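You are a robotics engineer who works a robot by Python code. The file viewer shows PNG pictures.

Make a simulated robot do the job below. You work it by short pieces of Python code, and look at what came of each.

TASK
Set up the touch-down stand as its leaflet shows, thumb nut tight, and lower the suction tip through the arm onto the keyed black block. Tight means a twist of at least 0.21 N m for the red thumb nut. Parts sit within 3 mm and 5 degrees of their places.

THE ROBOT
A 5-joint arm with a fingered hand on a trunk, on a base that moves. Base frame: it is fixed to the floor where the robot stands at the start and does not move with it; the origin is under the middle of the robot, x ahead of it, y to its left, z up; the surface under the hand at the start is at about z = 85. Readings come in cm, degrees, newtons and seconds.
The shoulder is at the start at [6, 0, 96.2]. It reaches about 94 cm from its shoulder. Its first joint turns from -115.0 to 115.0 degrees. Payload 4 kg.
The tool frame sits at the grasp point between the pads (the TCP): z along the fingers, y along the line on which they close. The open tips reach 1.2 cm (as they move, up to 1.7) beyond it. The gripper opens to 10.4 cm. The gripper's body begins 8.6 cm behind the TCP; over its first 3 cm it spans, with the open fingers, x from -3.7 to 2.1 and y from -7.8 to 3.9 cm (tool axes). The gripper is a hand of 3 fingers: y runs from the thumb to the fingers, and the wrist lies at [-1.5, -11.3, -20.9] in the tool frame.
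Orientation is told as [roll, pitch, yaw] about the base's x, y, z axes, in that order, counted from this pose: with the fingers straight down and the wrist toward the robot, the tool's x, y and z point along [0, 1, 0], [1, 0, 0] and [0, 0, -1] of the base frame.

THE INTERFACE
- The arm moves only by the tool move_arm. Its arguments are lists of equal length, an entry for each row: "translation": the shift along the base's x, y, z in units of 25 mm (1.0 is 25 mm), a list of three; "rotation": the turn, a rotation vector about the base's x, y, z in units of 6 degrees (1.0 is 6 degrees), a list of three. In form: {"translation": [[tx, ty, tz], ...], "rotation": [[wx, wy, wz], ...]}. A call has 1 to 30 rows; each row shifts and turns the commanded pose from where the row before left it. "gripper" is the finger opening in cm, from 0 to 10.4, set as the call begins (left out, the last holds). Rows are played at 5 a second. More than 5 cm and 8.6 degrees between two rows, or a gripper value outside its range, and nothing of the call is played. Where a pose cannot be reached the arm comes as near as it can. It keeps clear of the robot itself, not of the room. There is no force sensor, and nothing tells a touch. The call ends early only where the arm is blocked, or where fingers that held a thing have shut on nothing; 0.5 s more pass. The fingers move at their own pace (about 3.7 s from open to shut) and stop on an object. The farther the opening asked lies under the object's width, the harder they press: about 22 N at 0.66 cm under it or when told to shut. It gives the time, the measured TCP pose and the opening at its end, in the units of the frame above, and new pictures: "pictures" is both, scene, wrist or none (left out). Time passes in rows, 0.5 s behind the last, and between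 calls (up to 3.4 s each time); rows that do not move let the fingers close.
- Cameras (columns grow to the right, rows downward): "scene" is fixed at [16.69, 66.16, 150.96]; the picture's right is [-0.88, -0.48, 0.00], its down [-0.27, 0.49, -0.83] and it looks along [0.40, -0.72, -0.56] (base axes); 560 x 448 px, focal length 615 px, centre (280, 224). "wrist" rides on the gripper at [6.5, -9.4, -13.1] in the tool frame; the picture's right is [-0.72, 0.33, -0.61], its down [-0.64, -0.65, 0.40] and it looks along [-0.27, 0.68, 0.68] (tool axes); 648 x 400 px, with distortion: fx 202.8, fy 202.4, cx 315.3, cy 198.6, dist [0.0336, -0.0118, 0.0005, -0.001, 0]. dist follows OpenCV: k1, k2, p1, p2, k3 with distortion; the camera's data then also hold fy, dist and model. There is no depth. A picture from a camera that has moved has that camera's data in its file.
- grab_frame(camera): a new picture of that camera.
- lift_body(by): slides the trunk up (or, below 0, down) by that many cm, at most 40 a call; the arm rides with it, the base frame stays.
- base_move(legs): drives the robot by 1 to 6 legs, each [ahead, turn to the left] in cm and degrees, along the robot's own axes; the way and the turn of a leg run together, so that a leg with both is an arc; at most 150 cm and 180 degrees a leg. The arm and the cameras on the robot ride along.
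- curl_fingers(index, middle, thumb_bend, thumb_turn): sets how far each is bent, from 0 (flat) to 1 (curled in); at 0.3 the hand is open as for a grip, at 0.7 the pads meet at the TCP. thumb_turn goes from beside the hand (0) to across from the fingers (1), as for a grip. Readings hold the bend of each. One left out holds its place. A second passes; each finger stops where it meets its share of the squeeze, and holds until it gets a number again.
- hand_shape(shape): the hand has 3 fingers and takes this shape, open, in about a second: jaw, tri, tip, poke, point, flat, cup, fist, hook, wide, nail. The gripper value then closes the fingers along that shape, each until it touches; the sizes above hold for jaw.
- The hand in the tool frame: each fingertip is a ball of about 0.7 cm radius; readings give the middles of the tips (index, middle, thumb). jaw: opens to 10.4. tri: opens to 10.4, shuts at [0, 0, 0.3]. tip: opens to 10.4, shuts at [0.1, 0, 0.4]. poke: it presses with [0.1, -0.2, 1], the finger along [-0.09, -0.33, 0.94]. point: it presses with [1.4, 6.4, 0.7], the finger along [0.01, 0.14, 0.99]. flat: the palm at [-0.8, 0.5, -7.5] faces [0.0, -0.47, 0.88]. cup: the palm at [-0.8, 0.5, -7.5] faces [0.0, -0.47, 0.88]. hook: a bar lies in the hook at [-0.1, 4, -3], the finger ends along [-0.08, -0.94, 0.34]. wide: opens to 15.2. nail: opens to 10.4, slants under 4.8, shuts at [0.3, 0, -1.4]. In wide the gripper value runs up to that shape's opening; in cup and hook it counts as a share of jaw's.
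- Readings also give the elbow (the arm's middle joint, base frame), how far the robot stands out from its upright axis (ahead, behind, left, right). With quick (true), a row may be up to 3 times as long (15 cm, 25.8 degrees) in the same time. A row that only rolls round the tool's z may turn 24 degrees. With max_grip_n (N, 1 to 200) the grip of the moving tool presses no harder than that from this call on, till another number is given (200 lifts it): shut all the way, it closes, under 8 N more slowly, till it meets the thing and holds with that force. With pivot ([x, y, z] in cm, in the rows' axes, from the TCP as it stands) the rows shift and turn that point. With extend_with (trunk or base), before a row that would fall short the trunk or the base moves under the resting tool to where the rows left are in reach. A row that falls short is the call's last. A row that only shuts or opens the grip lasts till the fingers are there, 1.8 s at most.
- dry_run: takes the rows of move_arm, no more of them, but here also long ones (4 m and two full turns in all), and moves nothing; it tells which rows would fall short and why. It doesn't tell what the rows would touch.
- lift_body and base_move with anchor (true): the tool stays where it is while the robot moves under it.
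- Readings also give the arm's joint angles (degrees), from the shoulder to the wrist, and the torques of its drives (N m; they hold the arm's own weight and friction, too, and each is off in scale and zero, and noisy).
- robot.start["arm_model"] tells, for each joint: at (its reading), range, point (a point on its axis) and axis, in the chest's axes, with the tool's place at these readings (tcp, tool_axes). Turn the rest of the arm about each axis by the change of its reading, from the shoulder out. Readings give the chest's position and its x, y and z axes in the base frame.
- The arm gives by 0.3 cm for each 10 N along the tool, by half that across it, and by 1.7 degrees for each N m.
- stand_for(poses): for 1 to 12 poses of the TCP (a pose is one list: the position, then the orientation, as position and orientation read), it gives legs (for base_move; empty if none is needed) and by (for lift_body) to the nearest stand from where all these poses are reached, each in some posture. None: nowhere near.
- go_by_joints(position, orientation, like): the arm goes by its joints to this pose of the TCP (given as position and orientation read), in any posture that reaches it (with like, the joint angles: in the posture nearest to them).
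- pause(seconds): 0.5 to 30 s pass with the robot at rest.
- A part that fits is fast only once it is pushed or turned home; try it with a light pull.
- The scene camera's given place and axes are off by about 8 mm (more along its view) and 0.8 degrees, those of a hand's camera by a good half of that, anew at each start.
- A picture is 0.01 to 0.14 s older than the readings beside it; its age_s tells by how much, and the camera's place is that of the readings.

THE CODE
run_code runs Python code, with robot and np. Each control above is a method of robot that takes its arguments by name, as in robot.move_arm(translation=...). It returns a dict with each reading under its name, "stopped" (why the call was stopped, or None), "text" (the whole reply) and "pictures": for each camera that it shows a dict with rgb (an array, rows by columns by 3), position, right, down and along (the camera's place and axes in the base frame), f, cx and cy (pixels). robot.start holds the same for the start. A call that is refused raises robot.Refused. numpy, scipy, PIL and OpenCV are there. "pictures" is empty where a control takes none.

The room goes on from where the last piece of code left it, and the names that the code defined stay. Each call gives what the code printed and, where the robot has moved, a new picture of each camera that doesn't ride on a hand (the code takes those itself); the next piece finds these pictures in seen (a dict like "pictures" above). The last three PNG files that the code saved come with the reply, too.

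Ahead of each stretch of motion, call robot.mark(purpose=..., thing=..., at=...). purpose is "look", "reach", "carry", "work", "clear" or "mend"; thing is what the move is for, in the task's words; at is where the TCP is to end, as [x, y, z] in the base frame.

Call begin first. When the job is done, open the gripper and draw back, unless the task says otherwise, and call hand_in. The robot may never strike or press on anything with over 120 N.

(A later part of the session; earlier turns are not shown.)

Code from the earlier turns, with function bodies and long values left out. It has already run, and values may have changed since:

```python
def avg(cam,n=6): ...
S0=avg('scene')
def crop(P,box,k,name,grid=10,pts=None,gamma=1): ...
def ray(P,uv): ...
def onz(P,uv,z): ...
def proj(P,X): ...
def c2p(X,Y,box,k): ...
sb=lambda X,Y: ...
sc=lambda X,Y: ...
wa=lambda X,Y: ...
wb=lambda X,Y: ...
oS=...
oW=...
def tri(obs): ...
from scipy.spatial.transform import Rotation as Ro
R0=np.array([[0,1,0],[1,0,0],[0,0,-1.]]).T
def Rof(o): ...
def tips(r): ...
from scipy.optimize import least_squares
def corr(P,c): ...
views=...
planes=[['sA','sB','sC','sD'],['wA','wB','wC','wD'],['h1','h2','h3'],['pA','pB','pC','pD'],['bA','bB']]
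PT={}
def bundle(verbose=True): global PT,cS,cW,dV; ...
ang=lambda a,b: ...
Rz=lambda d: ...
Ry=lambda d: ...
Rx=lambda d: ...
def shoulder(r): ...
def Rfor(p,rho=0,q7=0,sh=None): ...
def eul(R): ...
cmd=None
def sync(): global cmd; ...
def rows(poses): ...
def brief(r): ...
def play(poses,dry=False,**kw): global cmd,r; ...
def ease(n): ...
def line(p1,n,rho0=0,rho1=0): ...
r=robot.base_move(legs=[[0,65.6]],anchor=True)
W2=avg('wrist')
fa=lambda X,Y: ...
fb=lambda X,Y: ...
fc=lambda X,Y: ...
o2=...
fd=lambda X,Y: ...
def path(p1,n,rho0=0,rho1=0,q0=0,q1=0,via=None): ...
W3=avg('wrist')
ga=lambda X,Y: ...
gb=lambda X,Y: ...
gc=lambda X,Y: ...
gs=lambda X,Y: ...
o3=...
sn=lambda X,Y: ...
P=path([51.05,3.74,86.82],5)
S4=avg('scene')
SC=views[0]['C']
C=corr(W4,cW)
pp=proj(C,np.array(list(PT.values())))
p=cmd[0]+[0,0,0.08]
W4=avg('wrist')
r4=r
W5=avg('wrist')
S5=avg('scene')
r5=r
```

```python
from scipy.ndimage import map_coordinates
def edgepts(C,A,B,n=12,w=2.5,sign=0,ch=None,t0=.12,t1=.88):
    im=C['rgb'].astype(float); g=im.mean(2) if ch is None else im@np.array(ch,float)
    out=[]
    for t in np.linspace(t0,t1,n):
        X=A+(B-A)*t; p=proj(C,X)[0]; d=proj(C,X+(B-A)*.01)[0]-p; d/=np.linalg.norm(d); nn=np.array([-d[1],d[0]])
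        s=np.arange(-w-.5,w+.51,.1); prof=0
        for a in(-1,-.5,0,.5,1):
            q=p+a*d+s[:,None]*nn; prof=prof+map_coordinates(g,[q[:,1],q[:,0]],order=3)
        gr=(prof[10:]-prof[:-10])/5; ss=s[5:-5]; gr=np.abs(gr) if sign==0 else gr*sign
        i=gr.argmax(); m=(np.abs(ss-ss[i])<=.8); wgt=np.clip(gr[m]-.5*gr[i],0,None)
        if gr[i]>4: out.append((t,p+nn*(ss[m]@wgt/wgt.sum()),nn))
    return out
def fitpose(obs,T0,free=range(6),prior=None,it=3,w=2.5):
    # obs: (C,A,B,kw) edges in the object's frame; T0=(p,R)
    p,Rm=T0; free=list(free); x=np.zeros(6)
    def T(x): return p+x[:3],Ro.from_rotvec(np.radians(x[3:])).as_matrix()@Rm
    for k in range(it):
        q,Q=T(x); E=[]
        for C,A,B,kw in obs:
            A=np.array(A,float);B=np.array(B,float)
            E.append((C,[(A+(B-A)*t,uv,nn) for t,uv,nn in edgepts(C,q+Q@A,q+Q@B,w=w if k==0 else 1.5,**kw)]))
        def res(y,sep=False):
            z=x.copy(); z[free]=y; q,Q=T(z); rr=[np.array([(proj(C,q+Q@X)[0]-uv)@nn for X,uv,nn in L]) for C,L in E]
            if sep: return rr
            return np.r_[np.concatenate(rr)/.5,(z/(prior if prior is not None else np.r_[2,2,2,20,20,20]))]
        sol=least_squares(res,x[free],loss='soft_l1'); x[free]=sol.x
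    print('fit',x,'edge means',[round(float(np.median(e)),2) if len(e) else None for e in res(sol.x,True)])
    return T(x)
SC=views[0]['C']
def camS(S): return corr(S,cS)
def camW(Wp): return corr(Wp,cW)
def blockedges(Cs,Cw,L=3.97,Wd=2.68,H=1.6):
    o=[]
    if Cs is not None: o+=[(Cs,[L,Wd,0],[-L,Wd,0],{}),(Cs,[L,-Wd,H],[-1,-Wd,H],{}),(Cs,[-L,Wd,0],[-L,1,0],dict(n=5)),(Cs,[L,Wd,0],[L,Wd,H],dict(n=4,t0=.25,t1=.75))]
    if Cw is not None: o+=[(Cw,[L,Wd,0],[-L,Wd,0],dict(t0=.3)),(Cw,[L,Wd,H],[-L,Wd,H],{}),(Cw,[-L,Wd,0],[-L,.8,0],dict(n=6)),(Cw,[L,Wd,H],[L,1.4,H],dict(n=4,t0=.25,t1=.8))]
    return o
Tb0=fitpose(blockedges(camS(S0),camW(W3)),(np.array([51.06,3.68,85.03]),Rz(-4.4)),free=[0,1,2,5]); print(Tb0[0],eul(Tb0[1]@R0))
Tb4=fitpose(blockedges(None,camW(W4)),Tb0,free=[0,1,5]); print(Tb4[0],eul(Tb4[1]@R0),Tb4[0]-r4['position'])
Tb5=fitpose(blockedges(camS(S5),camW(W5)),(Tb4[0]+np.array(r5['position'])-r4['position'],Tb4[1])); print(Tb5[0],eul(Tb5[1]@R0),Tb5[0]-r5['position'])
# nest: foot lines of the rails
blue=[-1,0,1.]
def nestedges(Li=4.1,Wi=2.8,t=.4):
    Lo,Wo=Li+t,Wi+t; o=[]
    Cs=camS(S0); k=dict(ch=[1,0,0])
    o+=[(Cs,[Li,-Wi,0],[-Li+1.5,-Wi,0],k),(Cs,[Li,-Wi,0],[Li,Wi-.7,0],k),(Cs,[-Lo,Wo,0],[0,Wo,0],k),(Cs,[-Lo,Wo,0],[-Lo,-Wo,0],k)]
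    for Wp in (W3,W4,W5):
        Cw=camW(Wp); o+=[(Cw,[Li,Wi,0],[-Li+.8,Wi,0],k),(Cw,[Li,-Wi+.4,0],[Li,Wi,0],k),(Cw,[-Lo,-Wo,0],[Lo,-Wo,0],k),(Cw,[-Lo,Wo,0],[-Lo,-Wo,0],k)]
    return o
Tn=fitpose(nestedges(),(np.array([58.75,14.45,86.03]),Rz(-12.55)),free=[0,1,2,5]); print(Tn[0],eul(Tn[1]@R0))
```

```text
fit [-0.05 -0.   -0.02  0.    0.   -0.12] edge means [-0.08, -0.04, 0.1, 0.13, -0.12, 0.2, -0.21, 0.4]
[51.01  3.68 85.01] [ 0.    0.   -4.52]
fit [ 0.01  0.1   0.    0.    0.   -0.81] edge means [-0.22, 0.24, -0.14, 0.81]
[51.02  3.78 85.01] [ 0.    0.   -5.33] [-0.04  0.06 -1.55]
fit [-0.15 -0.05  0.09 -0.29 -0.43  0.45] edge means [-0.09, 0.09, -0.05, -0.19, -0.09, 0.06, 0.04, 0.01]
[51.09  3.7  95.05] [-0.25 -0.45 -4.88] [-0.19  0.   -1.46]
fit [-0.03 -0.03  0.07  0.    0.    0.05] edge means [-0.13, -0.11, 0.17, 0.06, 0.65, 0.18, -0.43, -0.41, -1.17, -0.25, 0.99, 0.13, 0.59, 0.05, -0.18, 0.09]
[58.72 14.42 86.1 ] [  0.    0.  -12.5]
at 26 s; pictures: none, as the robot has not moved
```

```python
def drive_for(p,yaw):
    n=np.array([-np.sin(np.radians(yaw)),np.cos(np.radians(yaw)),0]); h=np.array(r['chest axes'][0])
    return (n@(np.array(p)-shoulder(r))-1.513)/(n@h)
d=drive_for([58.8,14.37,87.6],-11.8); print(d)
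r=robot.base_move(legs=[[round(d,2),0]]); print(r['text'])
W6=avg('wrist'); S6=avg('scene'); r6=r
print('yaw at nest',eul(Rfor([58.8,14.37,87.6])))
crop(W6,(0,0,648,400),3,'a.png',grid=50,pts=proj(camW(W6),np.array(list(PT.values()))))
```

```text
18.456582160943732
time: 27.6
position: [54.89, 21.93, 96.64]
orientation: [0.0, 0.2, -3.9]
grip_width: 7.55
shape: jaw
bend: [0.42, 0.42, 0.41, 0.99]
fingertips: [[0.54, 4.39, 0.36], [-1.12, 4.44, 0.39], [0.02, -4.63, 0.35]]
joint angles: [82.4, 2.5, 0.0, 114.0, 0.0, 26.7, 0.0]
joint torques: [-1.08, -6.55, 0.97, -6.91, 0.16, -0.54, 0.29]
elbow: [9.73, 23.53, 129.94]
trunk travel left (down, up): [-47.5, 51.5]
robot x, y, heading: [4.06, 18.04, 78.6]
stands out: [28.6, 28.6, 32.6, 56.7]
chest position: [3.77, 18.08, 96.24]
chest axes: [[0.2015, 0.9795, -0.0004], [-0.9795, 0.2015, 0.0001], [0.0001, 0.0004, 1.0]]
yaw at nest [  0.     0.   -11.69]
at 28 s; pictures: scene, a.png
```

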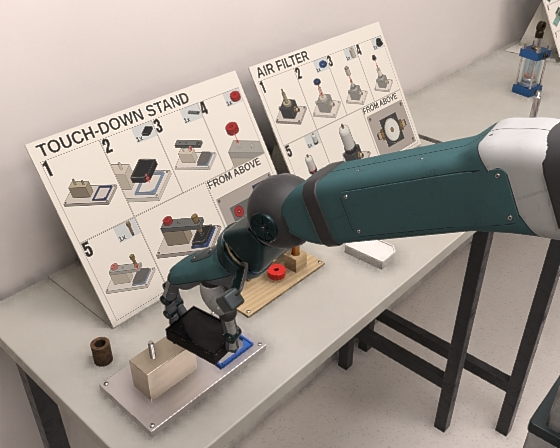

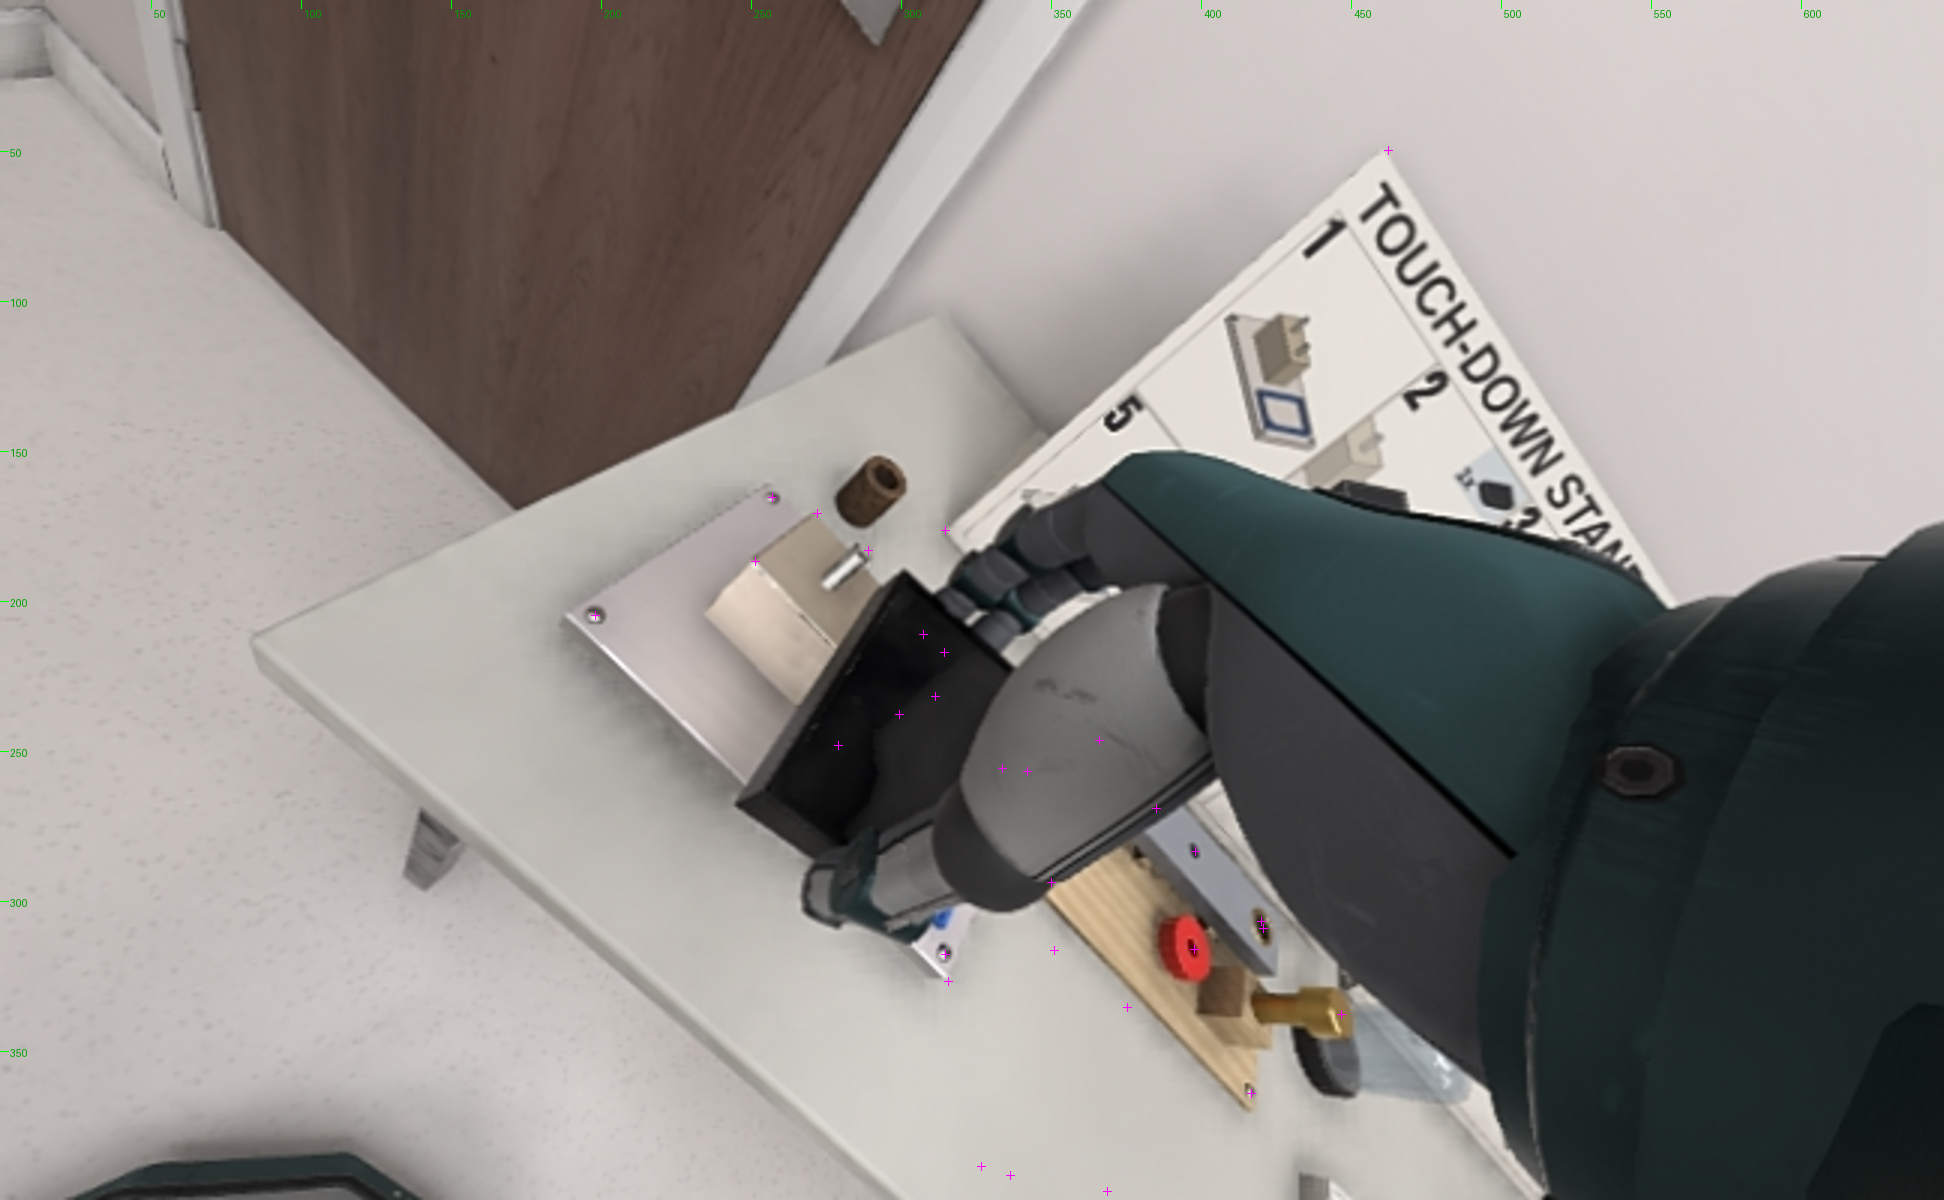

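```python
sync()
P=path([58.8,14.37,88.6],12,via=[(57.5,13.5,97),(58.8,14.37,96)]); print(np.array([p for p,_ in P])); play(P)
W7=avg('wrist'); S7=avg('scene'); r7=r
def inhand(T,ra,rb):
    Ra,Rb=Rof(ra['orientation']),Rof(rb['orientation']); D=Rb@Ra.T
    return np.array(rb['position'])+D@(T[0]-ra['position']),D@T[1]
Tb7=fitpose(blockedges(None,camW(W7))+blockedges(camS(S7),None)[1:3],inhand(Tb5,r5,r7),prior=np.r_[.2,.2,.1,.5,.5,1]); print(Tb7[0],eul(Tb7[1]@R0))
crop(W7,(170,70,380,330),5,'a.png',grid=10,pts=proj(camW(W7),np.array(list(PT.values()))),gamma=.8)
crop(S7,(165,280,275,380),11,'b.png',gamma=.8)
```

```text
[[55.02 21.51 96.66]
 [55.4  20.36 96.69]
 [55.95 18.79 96.69]
 [56.6  17.19 96.58]
 [57.25 15.87 96.22]
 [57.82 14.99 95.53]
 [58.26 14.53 94.45]
 [58.56 14.37 93.03]
 [58.72 14.35 91.46]
 [58.78 14.36 90.  ]
 [58.8  14.37 88.97]
 [58.8  14.37 88.6 ]]
t 30.4 pos [58.76, 14.37, 88.55] ori [0.1, 0.0, -11.8] grip 7.54 stopped None 
  q [90.1, 15.7, 0.0, 111.4, 0.0, 15.9, 0.1] tau [-0.81, -9.51, 1.37, -6.0, 0.15, -0.51, 0.23] 
  bend [0.41, 0.41, 0.42, 0.99] tips [[0.54, 4.39, 0.36], [-1.12, 4.44, 0.39], [0.1, -4.52, 0.36]]
  err [-0.04  0.   -0.05] [ 0.1   0.   -0.11]
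fit [ 0.04 -0.03 -0.08  0.32 -1.29  0.81] edge means [-0.07, 0.06, 0.02, 0.12, -0.03, -1.19]
[58.62 14.38 87.01] [  0.43  -1.85 -11.59]
at 30 s; pictures: scene, a.png, b.png
```

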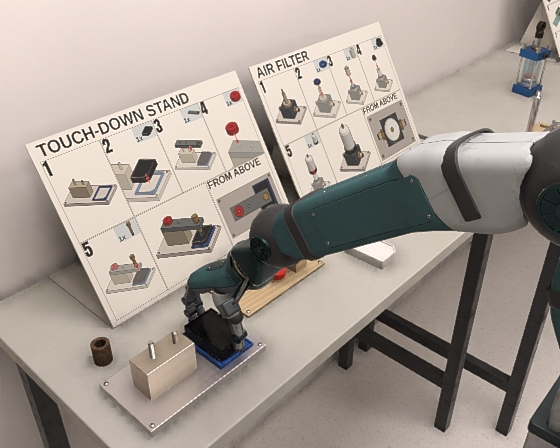

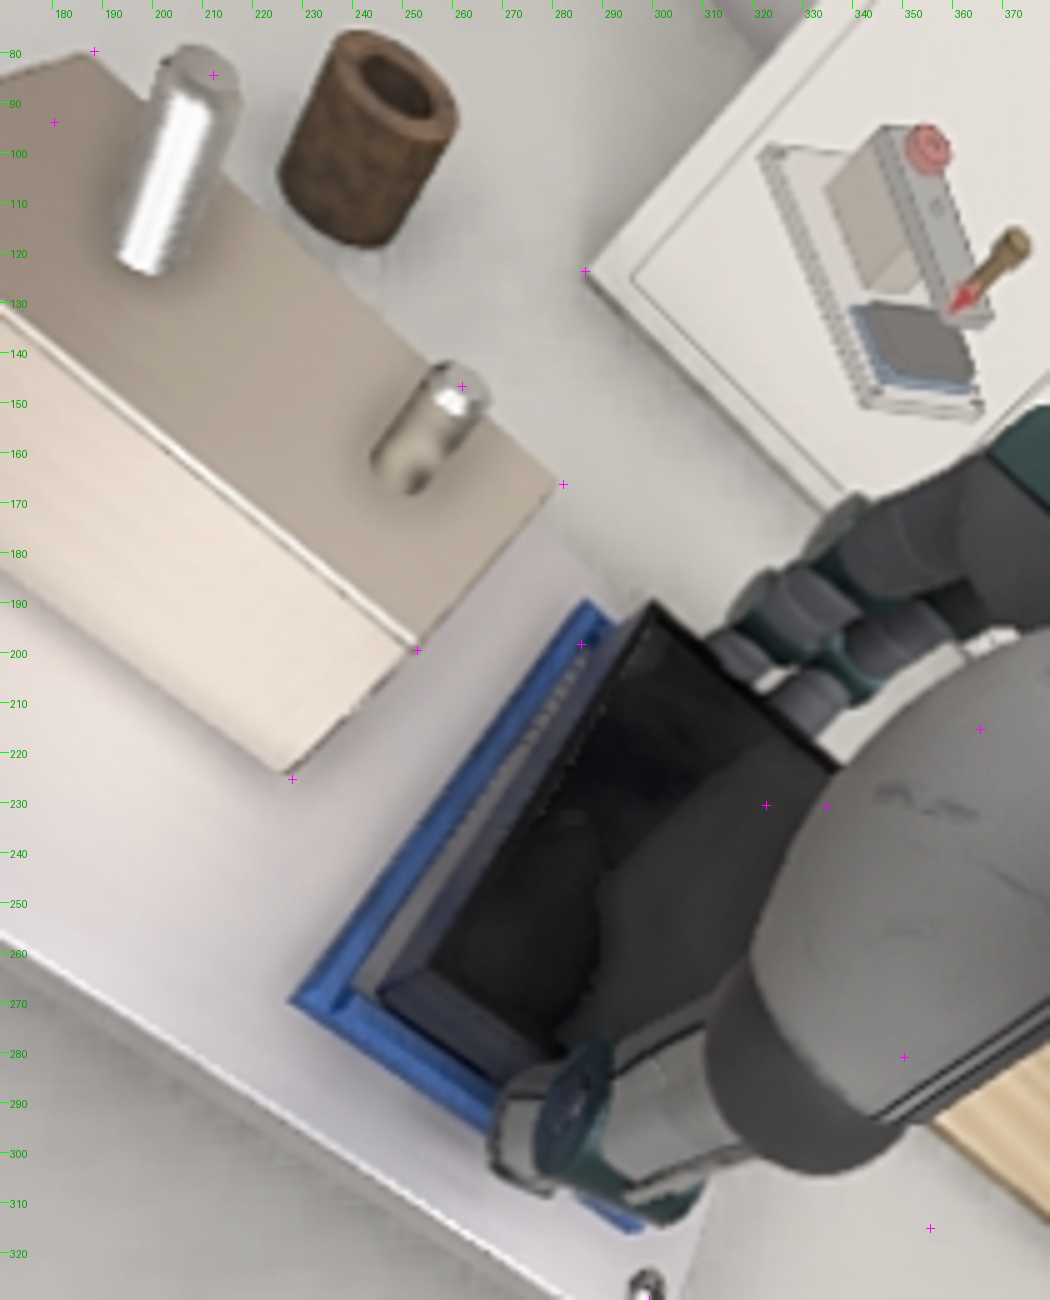

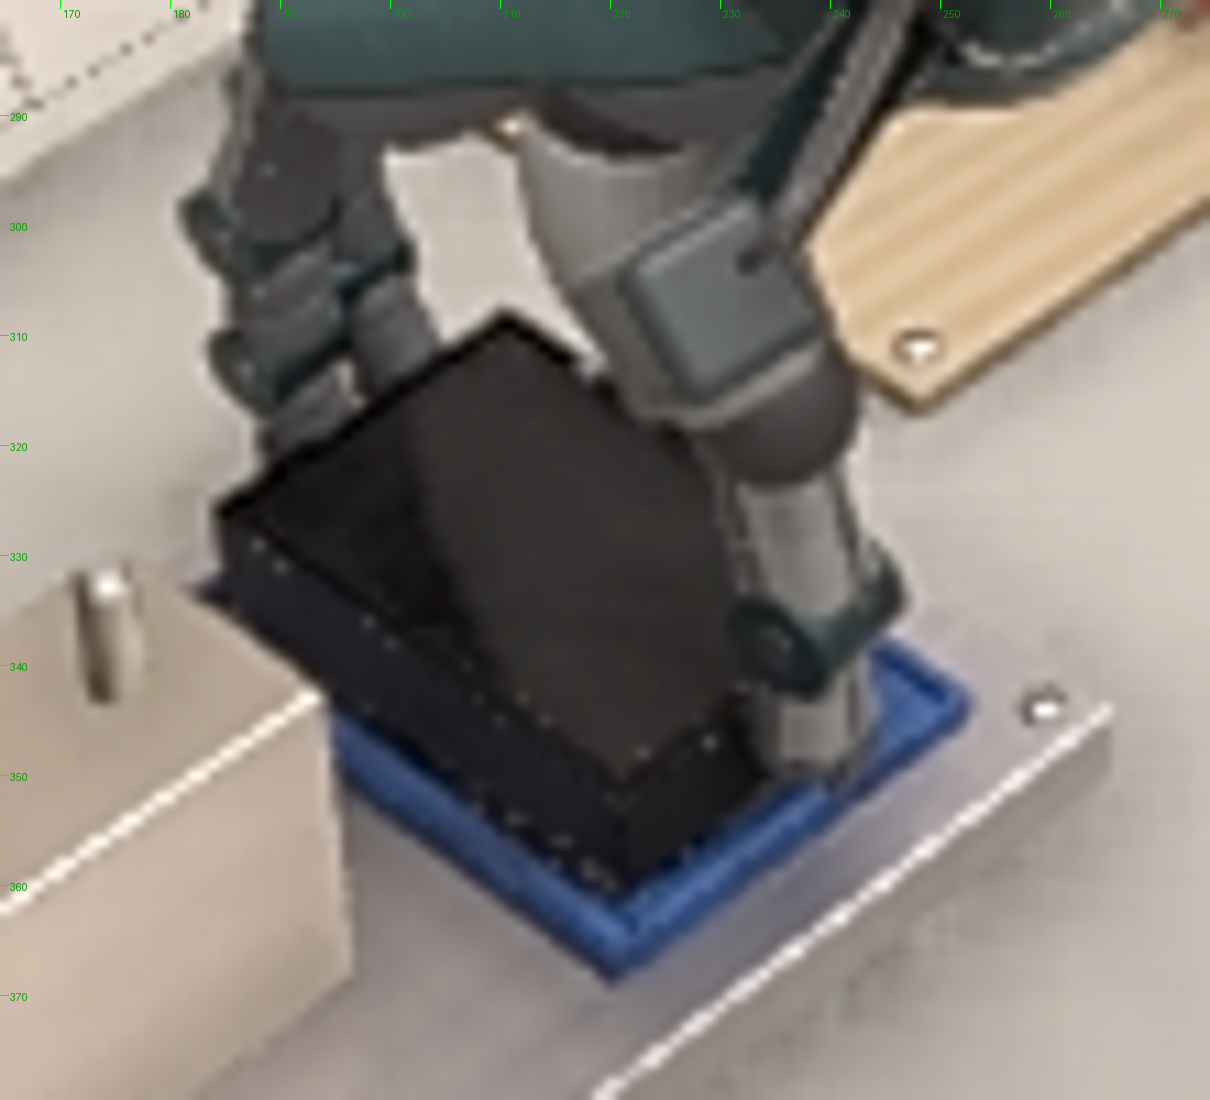

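```python
Cw=camW(W7);Cs=camS(S7)
L,Wd,H=3.97,2.68,1.6
ob=blockedges(None,Cw)+[(Cs,[L,Wd,H],[L,-Wd,H],{}),(Cs,[L,-Wd,H],[2.5,-Wd,H],dict(n=4)),(Cs,[-L,Wd,0],[0,Wd,0],dict(ch=[0,0,1])),(Cs,[-L,Wd,0],[-L,1,0],dict(ch=[0,0,1],n=5))]
Tb7=fitpose(ob,inhand(Tb5,r5,r7),prior=np.r_[.2,.2,.1,.5,.5,1],w=1.2); print(Tb7[0],eul(Tb7[1]@R0))
k=dict(ch=[1,0,0]);Li,Wi,Lo,Wo=4.1,2.8,4.5,3.2
Tn7=fitpose([(Cw,[Li,Wi,0],[-Li,Wi,0],k),(Cw,[Lo,Wo,0.25],[-Lo,Wo,0.25],k),(Cw,[-Lo,Wo,0],[-Lo,0,0],k)],(Tn[0]*[1,1,0]+[0,0,86.03],Tn[1]),free=[0,1,5]); print(Tn7[0],eul(Tn7[1]@R0))
foot=np.array([[a*L,b*Wd,0] for a,b in[(1,1),(-1,1),(0,1),(-1,0)]])@Tb7[1].T+Tb7[0]; f2=foot.copy(); f2[:,2]=86.03
crop(W7,(220,180,320,300),10,'a.png',pts=proj(Cw,np.r_[foot,f2]),gamma=.7)
```

```text
fit [ 0.24 -0.14 -0.45 -0.08 -5.28  1.29] edge means [0.1, 0.17, -0.14, 0.2, 0.04, 0.46, 0.72, 1.0]
[58.82 14.26 86.64] [  0.85  -5.84 -11.14]
fit [ 0.08  0.02  0.    0.    0.   -0.2 ] edge means [1.33, -1.12, -0.01]
[58.8  14.44 86.03] [  0.    0.  -12.7]
at 30 s; pictures: a.png
```

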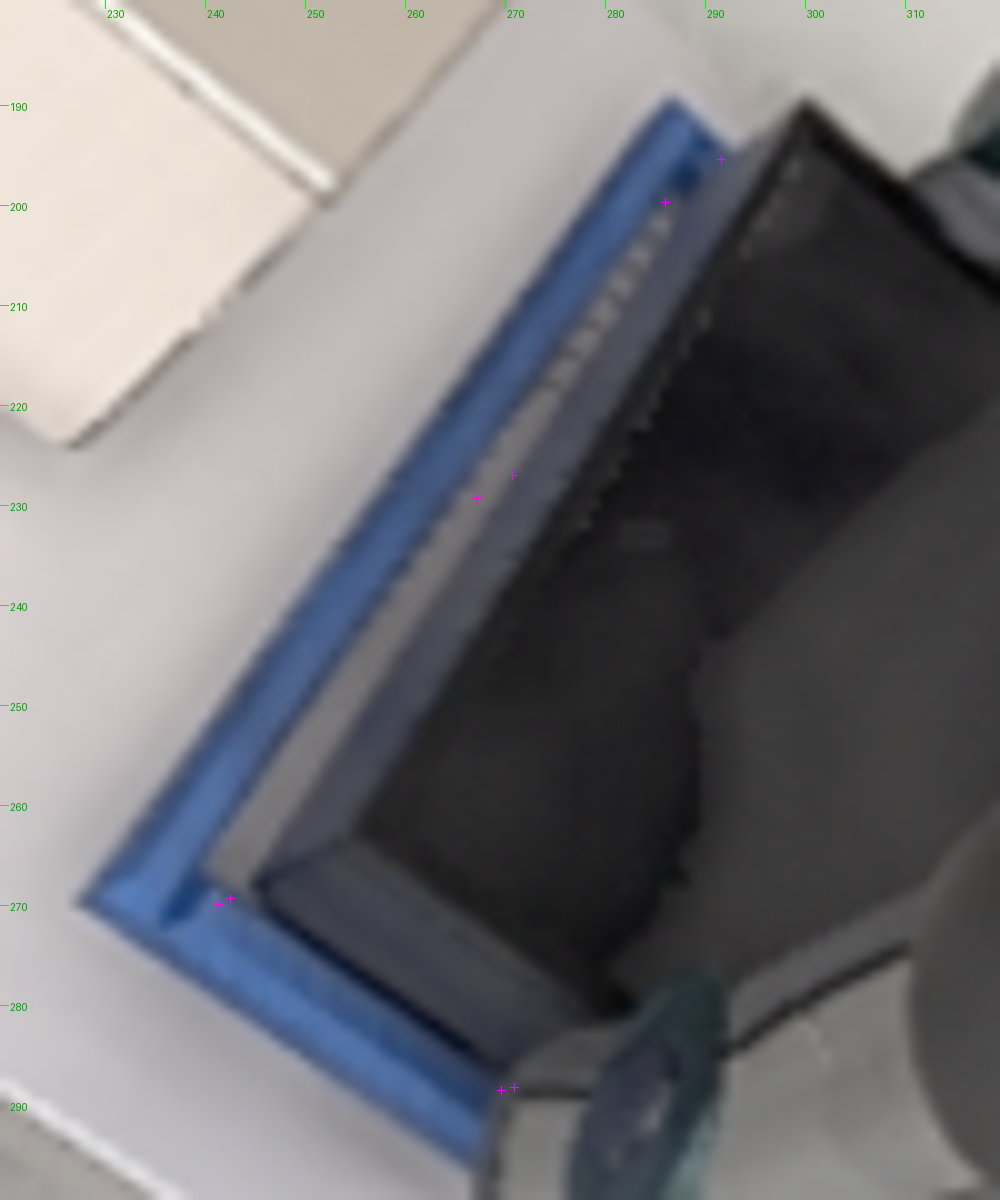

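```python
play(path([58.88,14.37,87.52],5))
W8=avg('wrist'); S8=avg('scene'); r8=r
crop(W8,(220,170,340,330),7,'a.png',gamma=.7)
crop(S8,(165,280,275,380),11,'b.png',gamma=.8,pts=proj(camS(S8),np.array([[a*L,b*Wd,H] for a,b in[(1,1),(-1,1),(1,-1)]])@Tn[1].T+[58.74,14.42,86.03]))
```

```text
t 31.5 pos [58.82, 14.19, 88.06] ori [0.0, -0.1, -11.7] grip 7.54 stopped None 
  q [90.1, 16.4, 0.0, 111.6, 0.0, 15.0, 0.0] tau [-0.28, -3.16, 1.46, -1.86, 0.08, 0.54, 0.15] 
  bend [0.41, 0.41, 0.42, 0.99] tips [[0.54, 4.39, 0.36], [-1.19, 4.42, 0.41], [-0.04, -4.63, 0.35]]
  err [-0.06 -0.18  0.54] [ 0.   -0.1  -0.08]
at 32 s; pictures: scene, a.png, b.png
```

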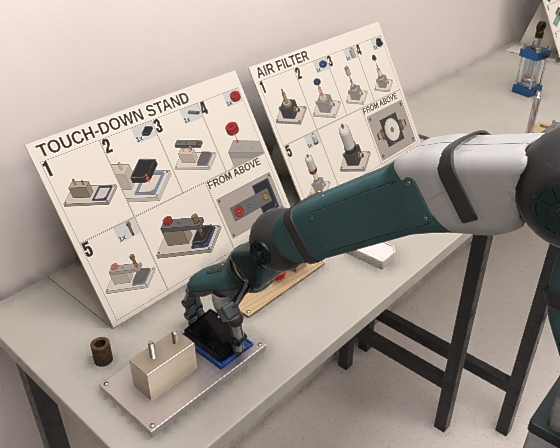

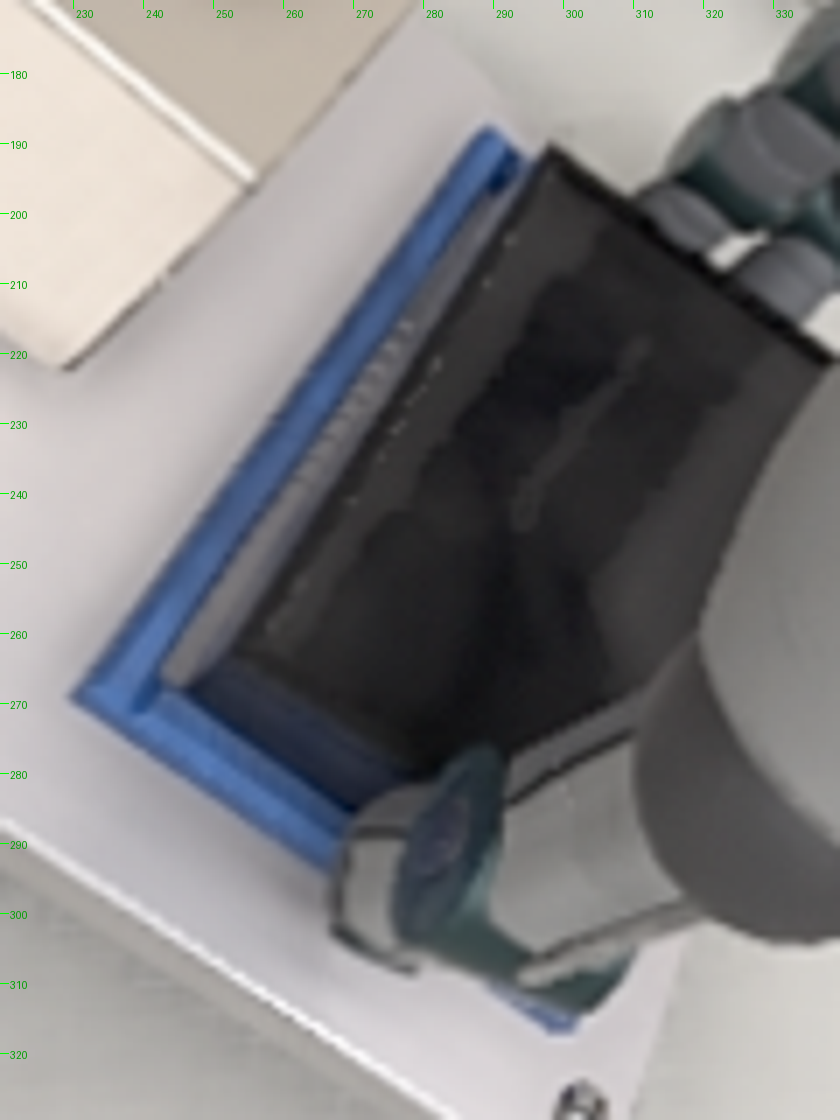

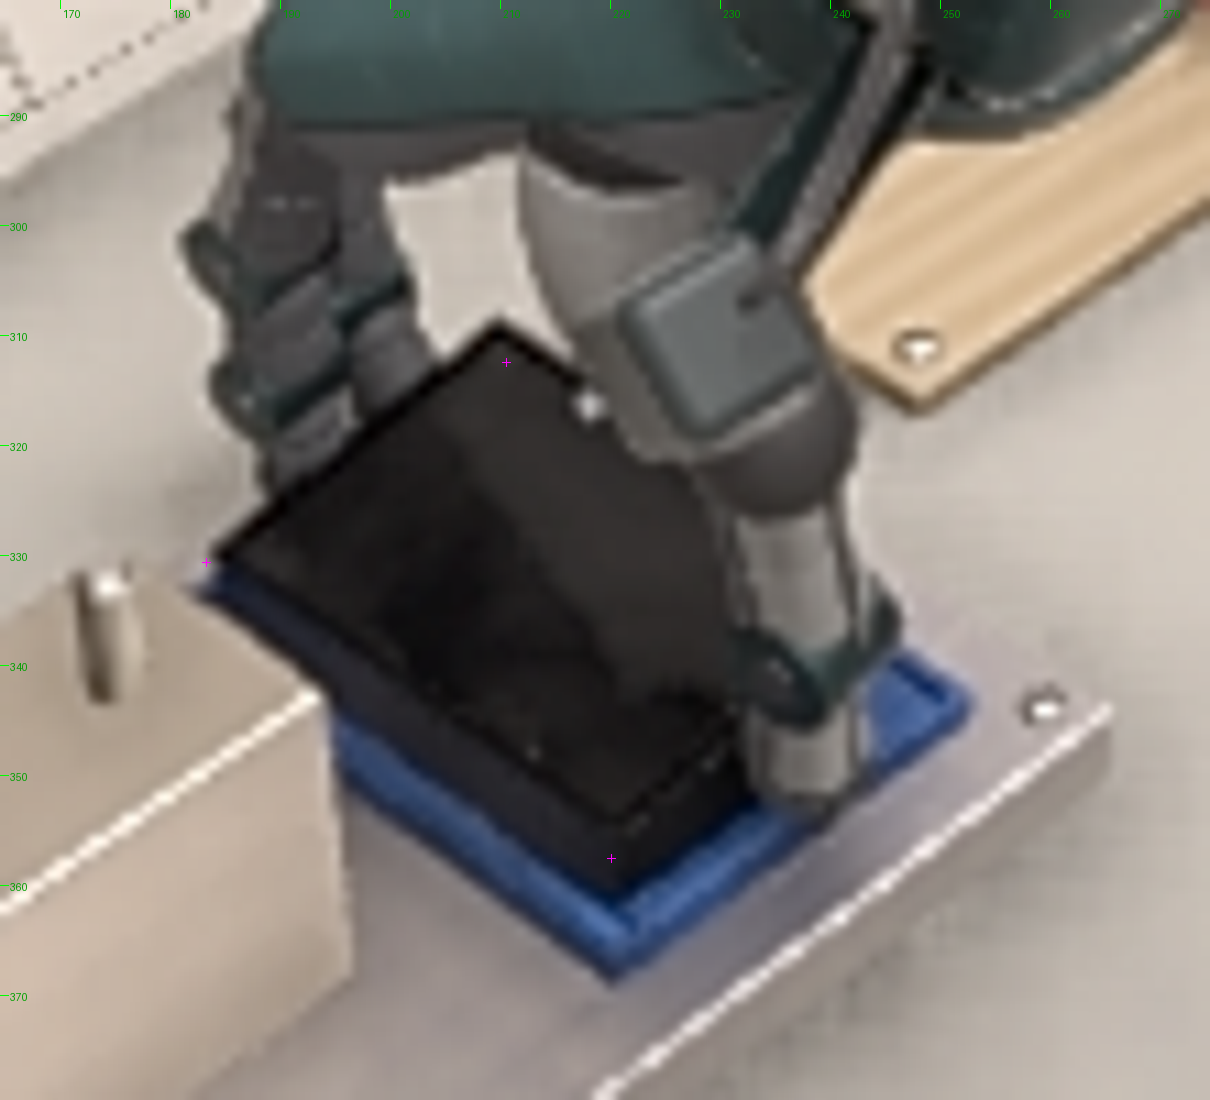

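```python
def fitpts(obs,T0,prior=np.r_[1,1,1,20,20,20]):
    p,Rm=T0
    def T(x): return p+x[:3],Ro.from_rotvec(np.radians(x[3:])).as_matrix()@Rm
    def res(x):
        q,Q=T(x); return np.r_[np.concatenate([(proj(C,q+Q@np.array(X,float))[0]-uv)/.4 for C,X,uv in obs]),x/prior]
    s=least_squares(res,np.zeros(6),loss='soft_l1'); print('res px',(s.fun[:-6]*.4).round(1)); return T(s.x)
ha=lambda X,Y:c2p(X,Y,(220,170),7); hb=lambda X,Y:c2p(X,Y,(165,280),11)
Cw=camW(W8);Cs=camS(S8)
Tb8=fitpts([(Cw,[L,Wd,H],ha(549,140)),(Cw,[-L,Wd,H],ha(229,650)),(Cw,[-L,Wd,0],ha(183,690)),(Cs,[L,-Wd,H],hb(500,314)),(Cs,[L,Wd,H],hb(208,556)),(Cs,[-L,Wd,H],hb(616,828)),(Cs,[-L,Wd,0],hb(615,908))],inhand(Tb5,r5,r8))
print(Tb8[0],eul(Tb8[1]@R0))
cs=np.array([[a*L,b*Wd,0] for a,b in[(1,1),(-1,1),(1,-1),(-.7,-1)]])@Tb8[1].T+Tb8[0]
print((cs-[58.74,14.42,86.03])@Tn[1])
crop(W8,(215,235,320,335),12,'a.png',gamma=.6)
print(tips(r),(tips(r)-[58.74,14.42,86.03])@Tn[1])
def nestline(C,name,box,k):
    pts=[]
    for z,(l,w_) in [(0,(4.1,2.8)),(0,(4.5,3.2)),(.5,(4.3,3.0))]:
        pts+=[[a*l,b*w_,z] for a in(-1,0,1) for b in(-1,0,1) if a or b]
    crop(C,box,k,name,pts=proj(C,np.array(pts)@Tn[1].T+[58.74,14.42,86.03]))
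nestline(camW(W4),'b.png',(155,60,305,170),10); nestline(camW(W2),'c.png',(220,105,305,180),14)
```

```text
res px [ 0.2  0.5  0.4 -0.1 -0.7  0.7 -1.1  0.  -1.3 -0.9 -1.6  0.   0.3  0.2]
[58.88 14.23 86.64] [ -6.54   1.59 -12.35]
[[ 4.13  2.52  0.19]
 [-3.81  2.5   0.41]
 [ 4.16 -2.8   0.8 ]
 [-2.59 -2.82  0.99]]
[[63.23 13.83 87.71]
 [62.91 12.13 87.66]
 [54.28 15.09 87.7 ]] [[ 4.51  0.39  1.68]
 [ 4.56 -1.34  1.63]
 [-4.5  -0.31  1.67]]
at 32 s; pictures: a.png, b.png, c.png
```

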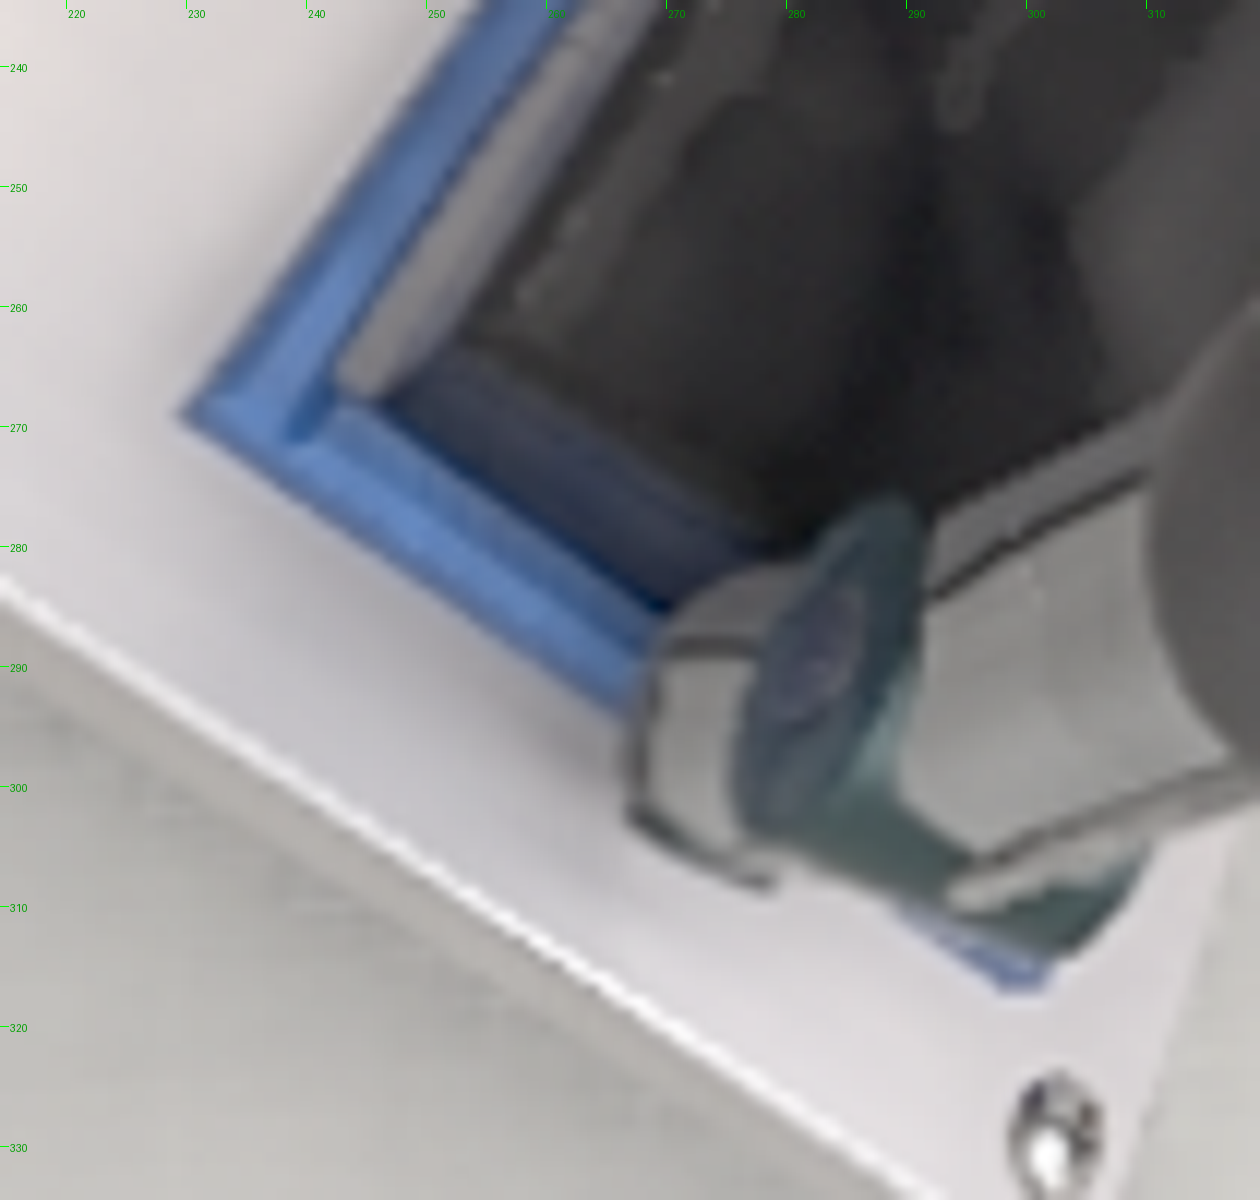

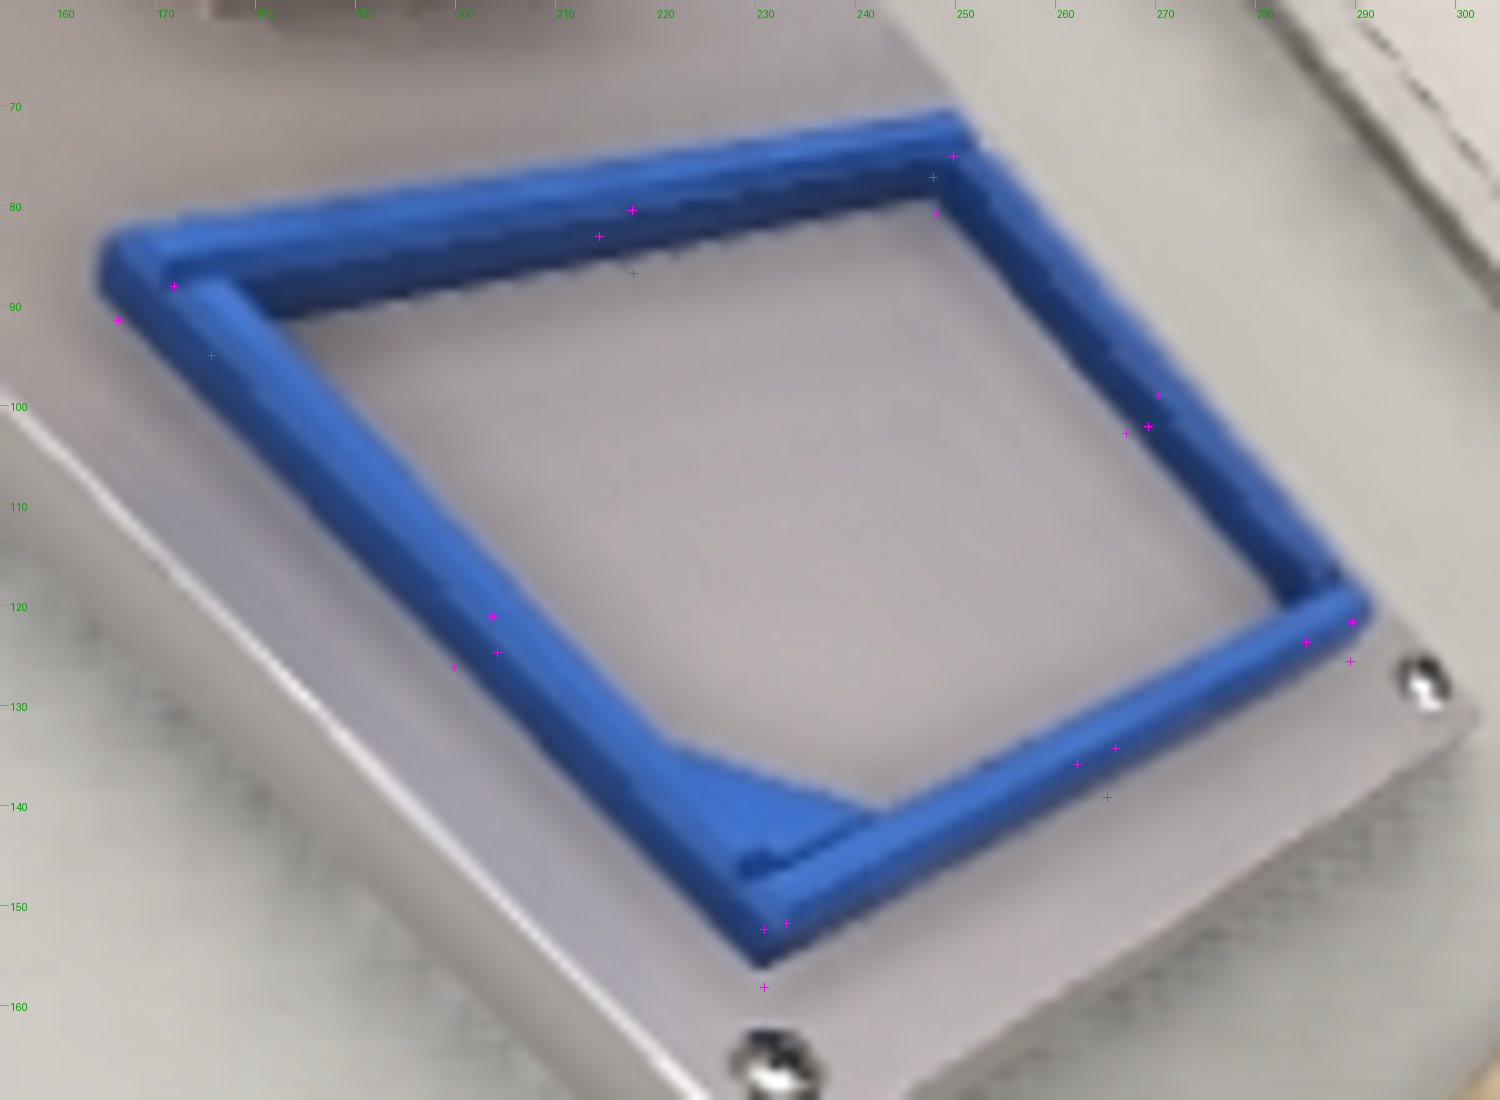

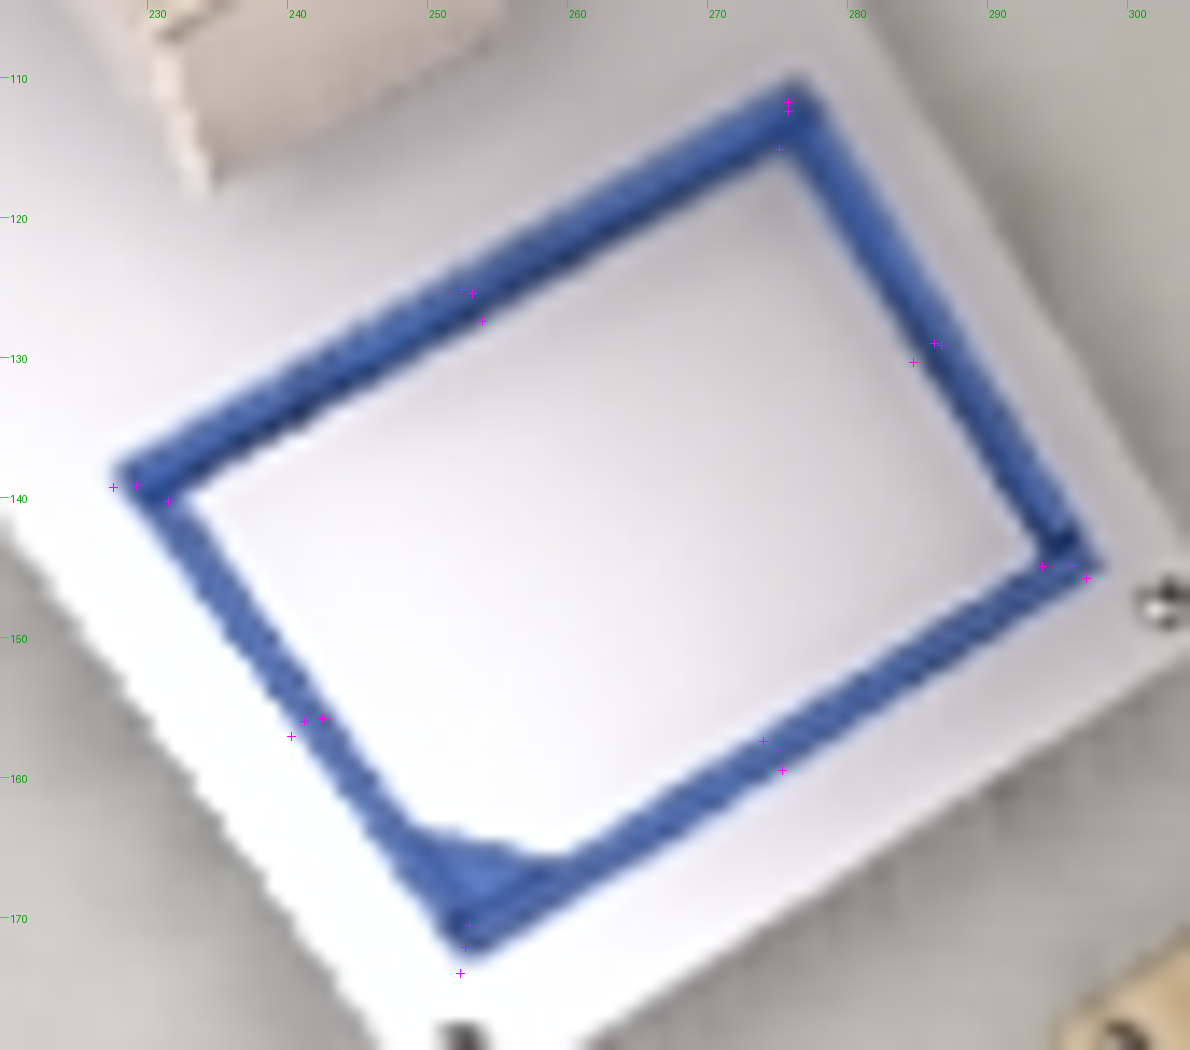

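```python
nv=Tn[1][:,1]; uv_=Tn[1][:,0]
robot.mark(purpose='carry',thing='keyed black block',at=[58.9,14.65,87.7])
p0=cmd[0].copy()
pts=[p0+[0,0,.3],p0+[0,0,.48]+.08*nv,p0+[0,0,.48]+.2*nv-.03*uv_,p0+[0,0,.42]+.28*nv-.05*uv_,p0+[0,0,.27]+.28*nv-.05*uv_,p0+[0,0,.12]+.25*nv-.05*uv_]
play([(p,Rfor(p)) for p in pts])
W9=avg('wrist'); S9=avg('scene'); r9=r
crop(W9,(220,170,340,330),7,'a.png',gamma=.7)
crop(S9,(165,280,275,380),11,'b.png',gamma=.8,pts=proj(camS(S8),np.array([[a*L,b*Wd,H] for a,b in[(1,1),(-1,1),(1,-1)]])@Tn[1].T+[58.74,14.42,86.15]))
```

```text
t 32.9 pos [58.91, 14.59, 87.99] ori [-0.1, -0.6, -11.3] grip 7.51 stopped None 
  q [89.8, 16.2, 0.0, 112.0, 0.0, 14.2, -0.2] tau [-1.04, -5.72, 1.31, -2.49, 0.17, 0.64, 0.18] 
  bend [0.41, 0.41, 0.42, 0.99] tips [[0.49, 4.36, 0.45], [-1.19, 4.42, 0.41], [0.1, -4.65, 0.31]]
  err [ 0.02 -0.03  0.35] [-0.1  -0.6  -0.08]
at 33 s; pictures: scene, a.png, b.png
```

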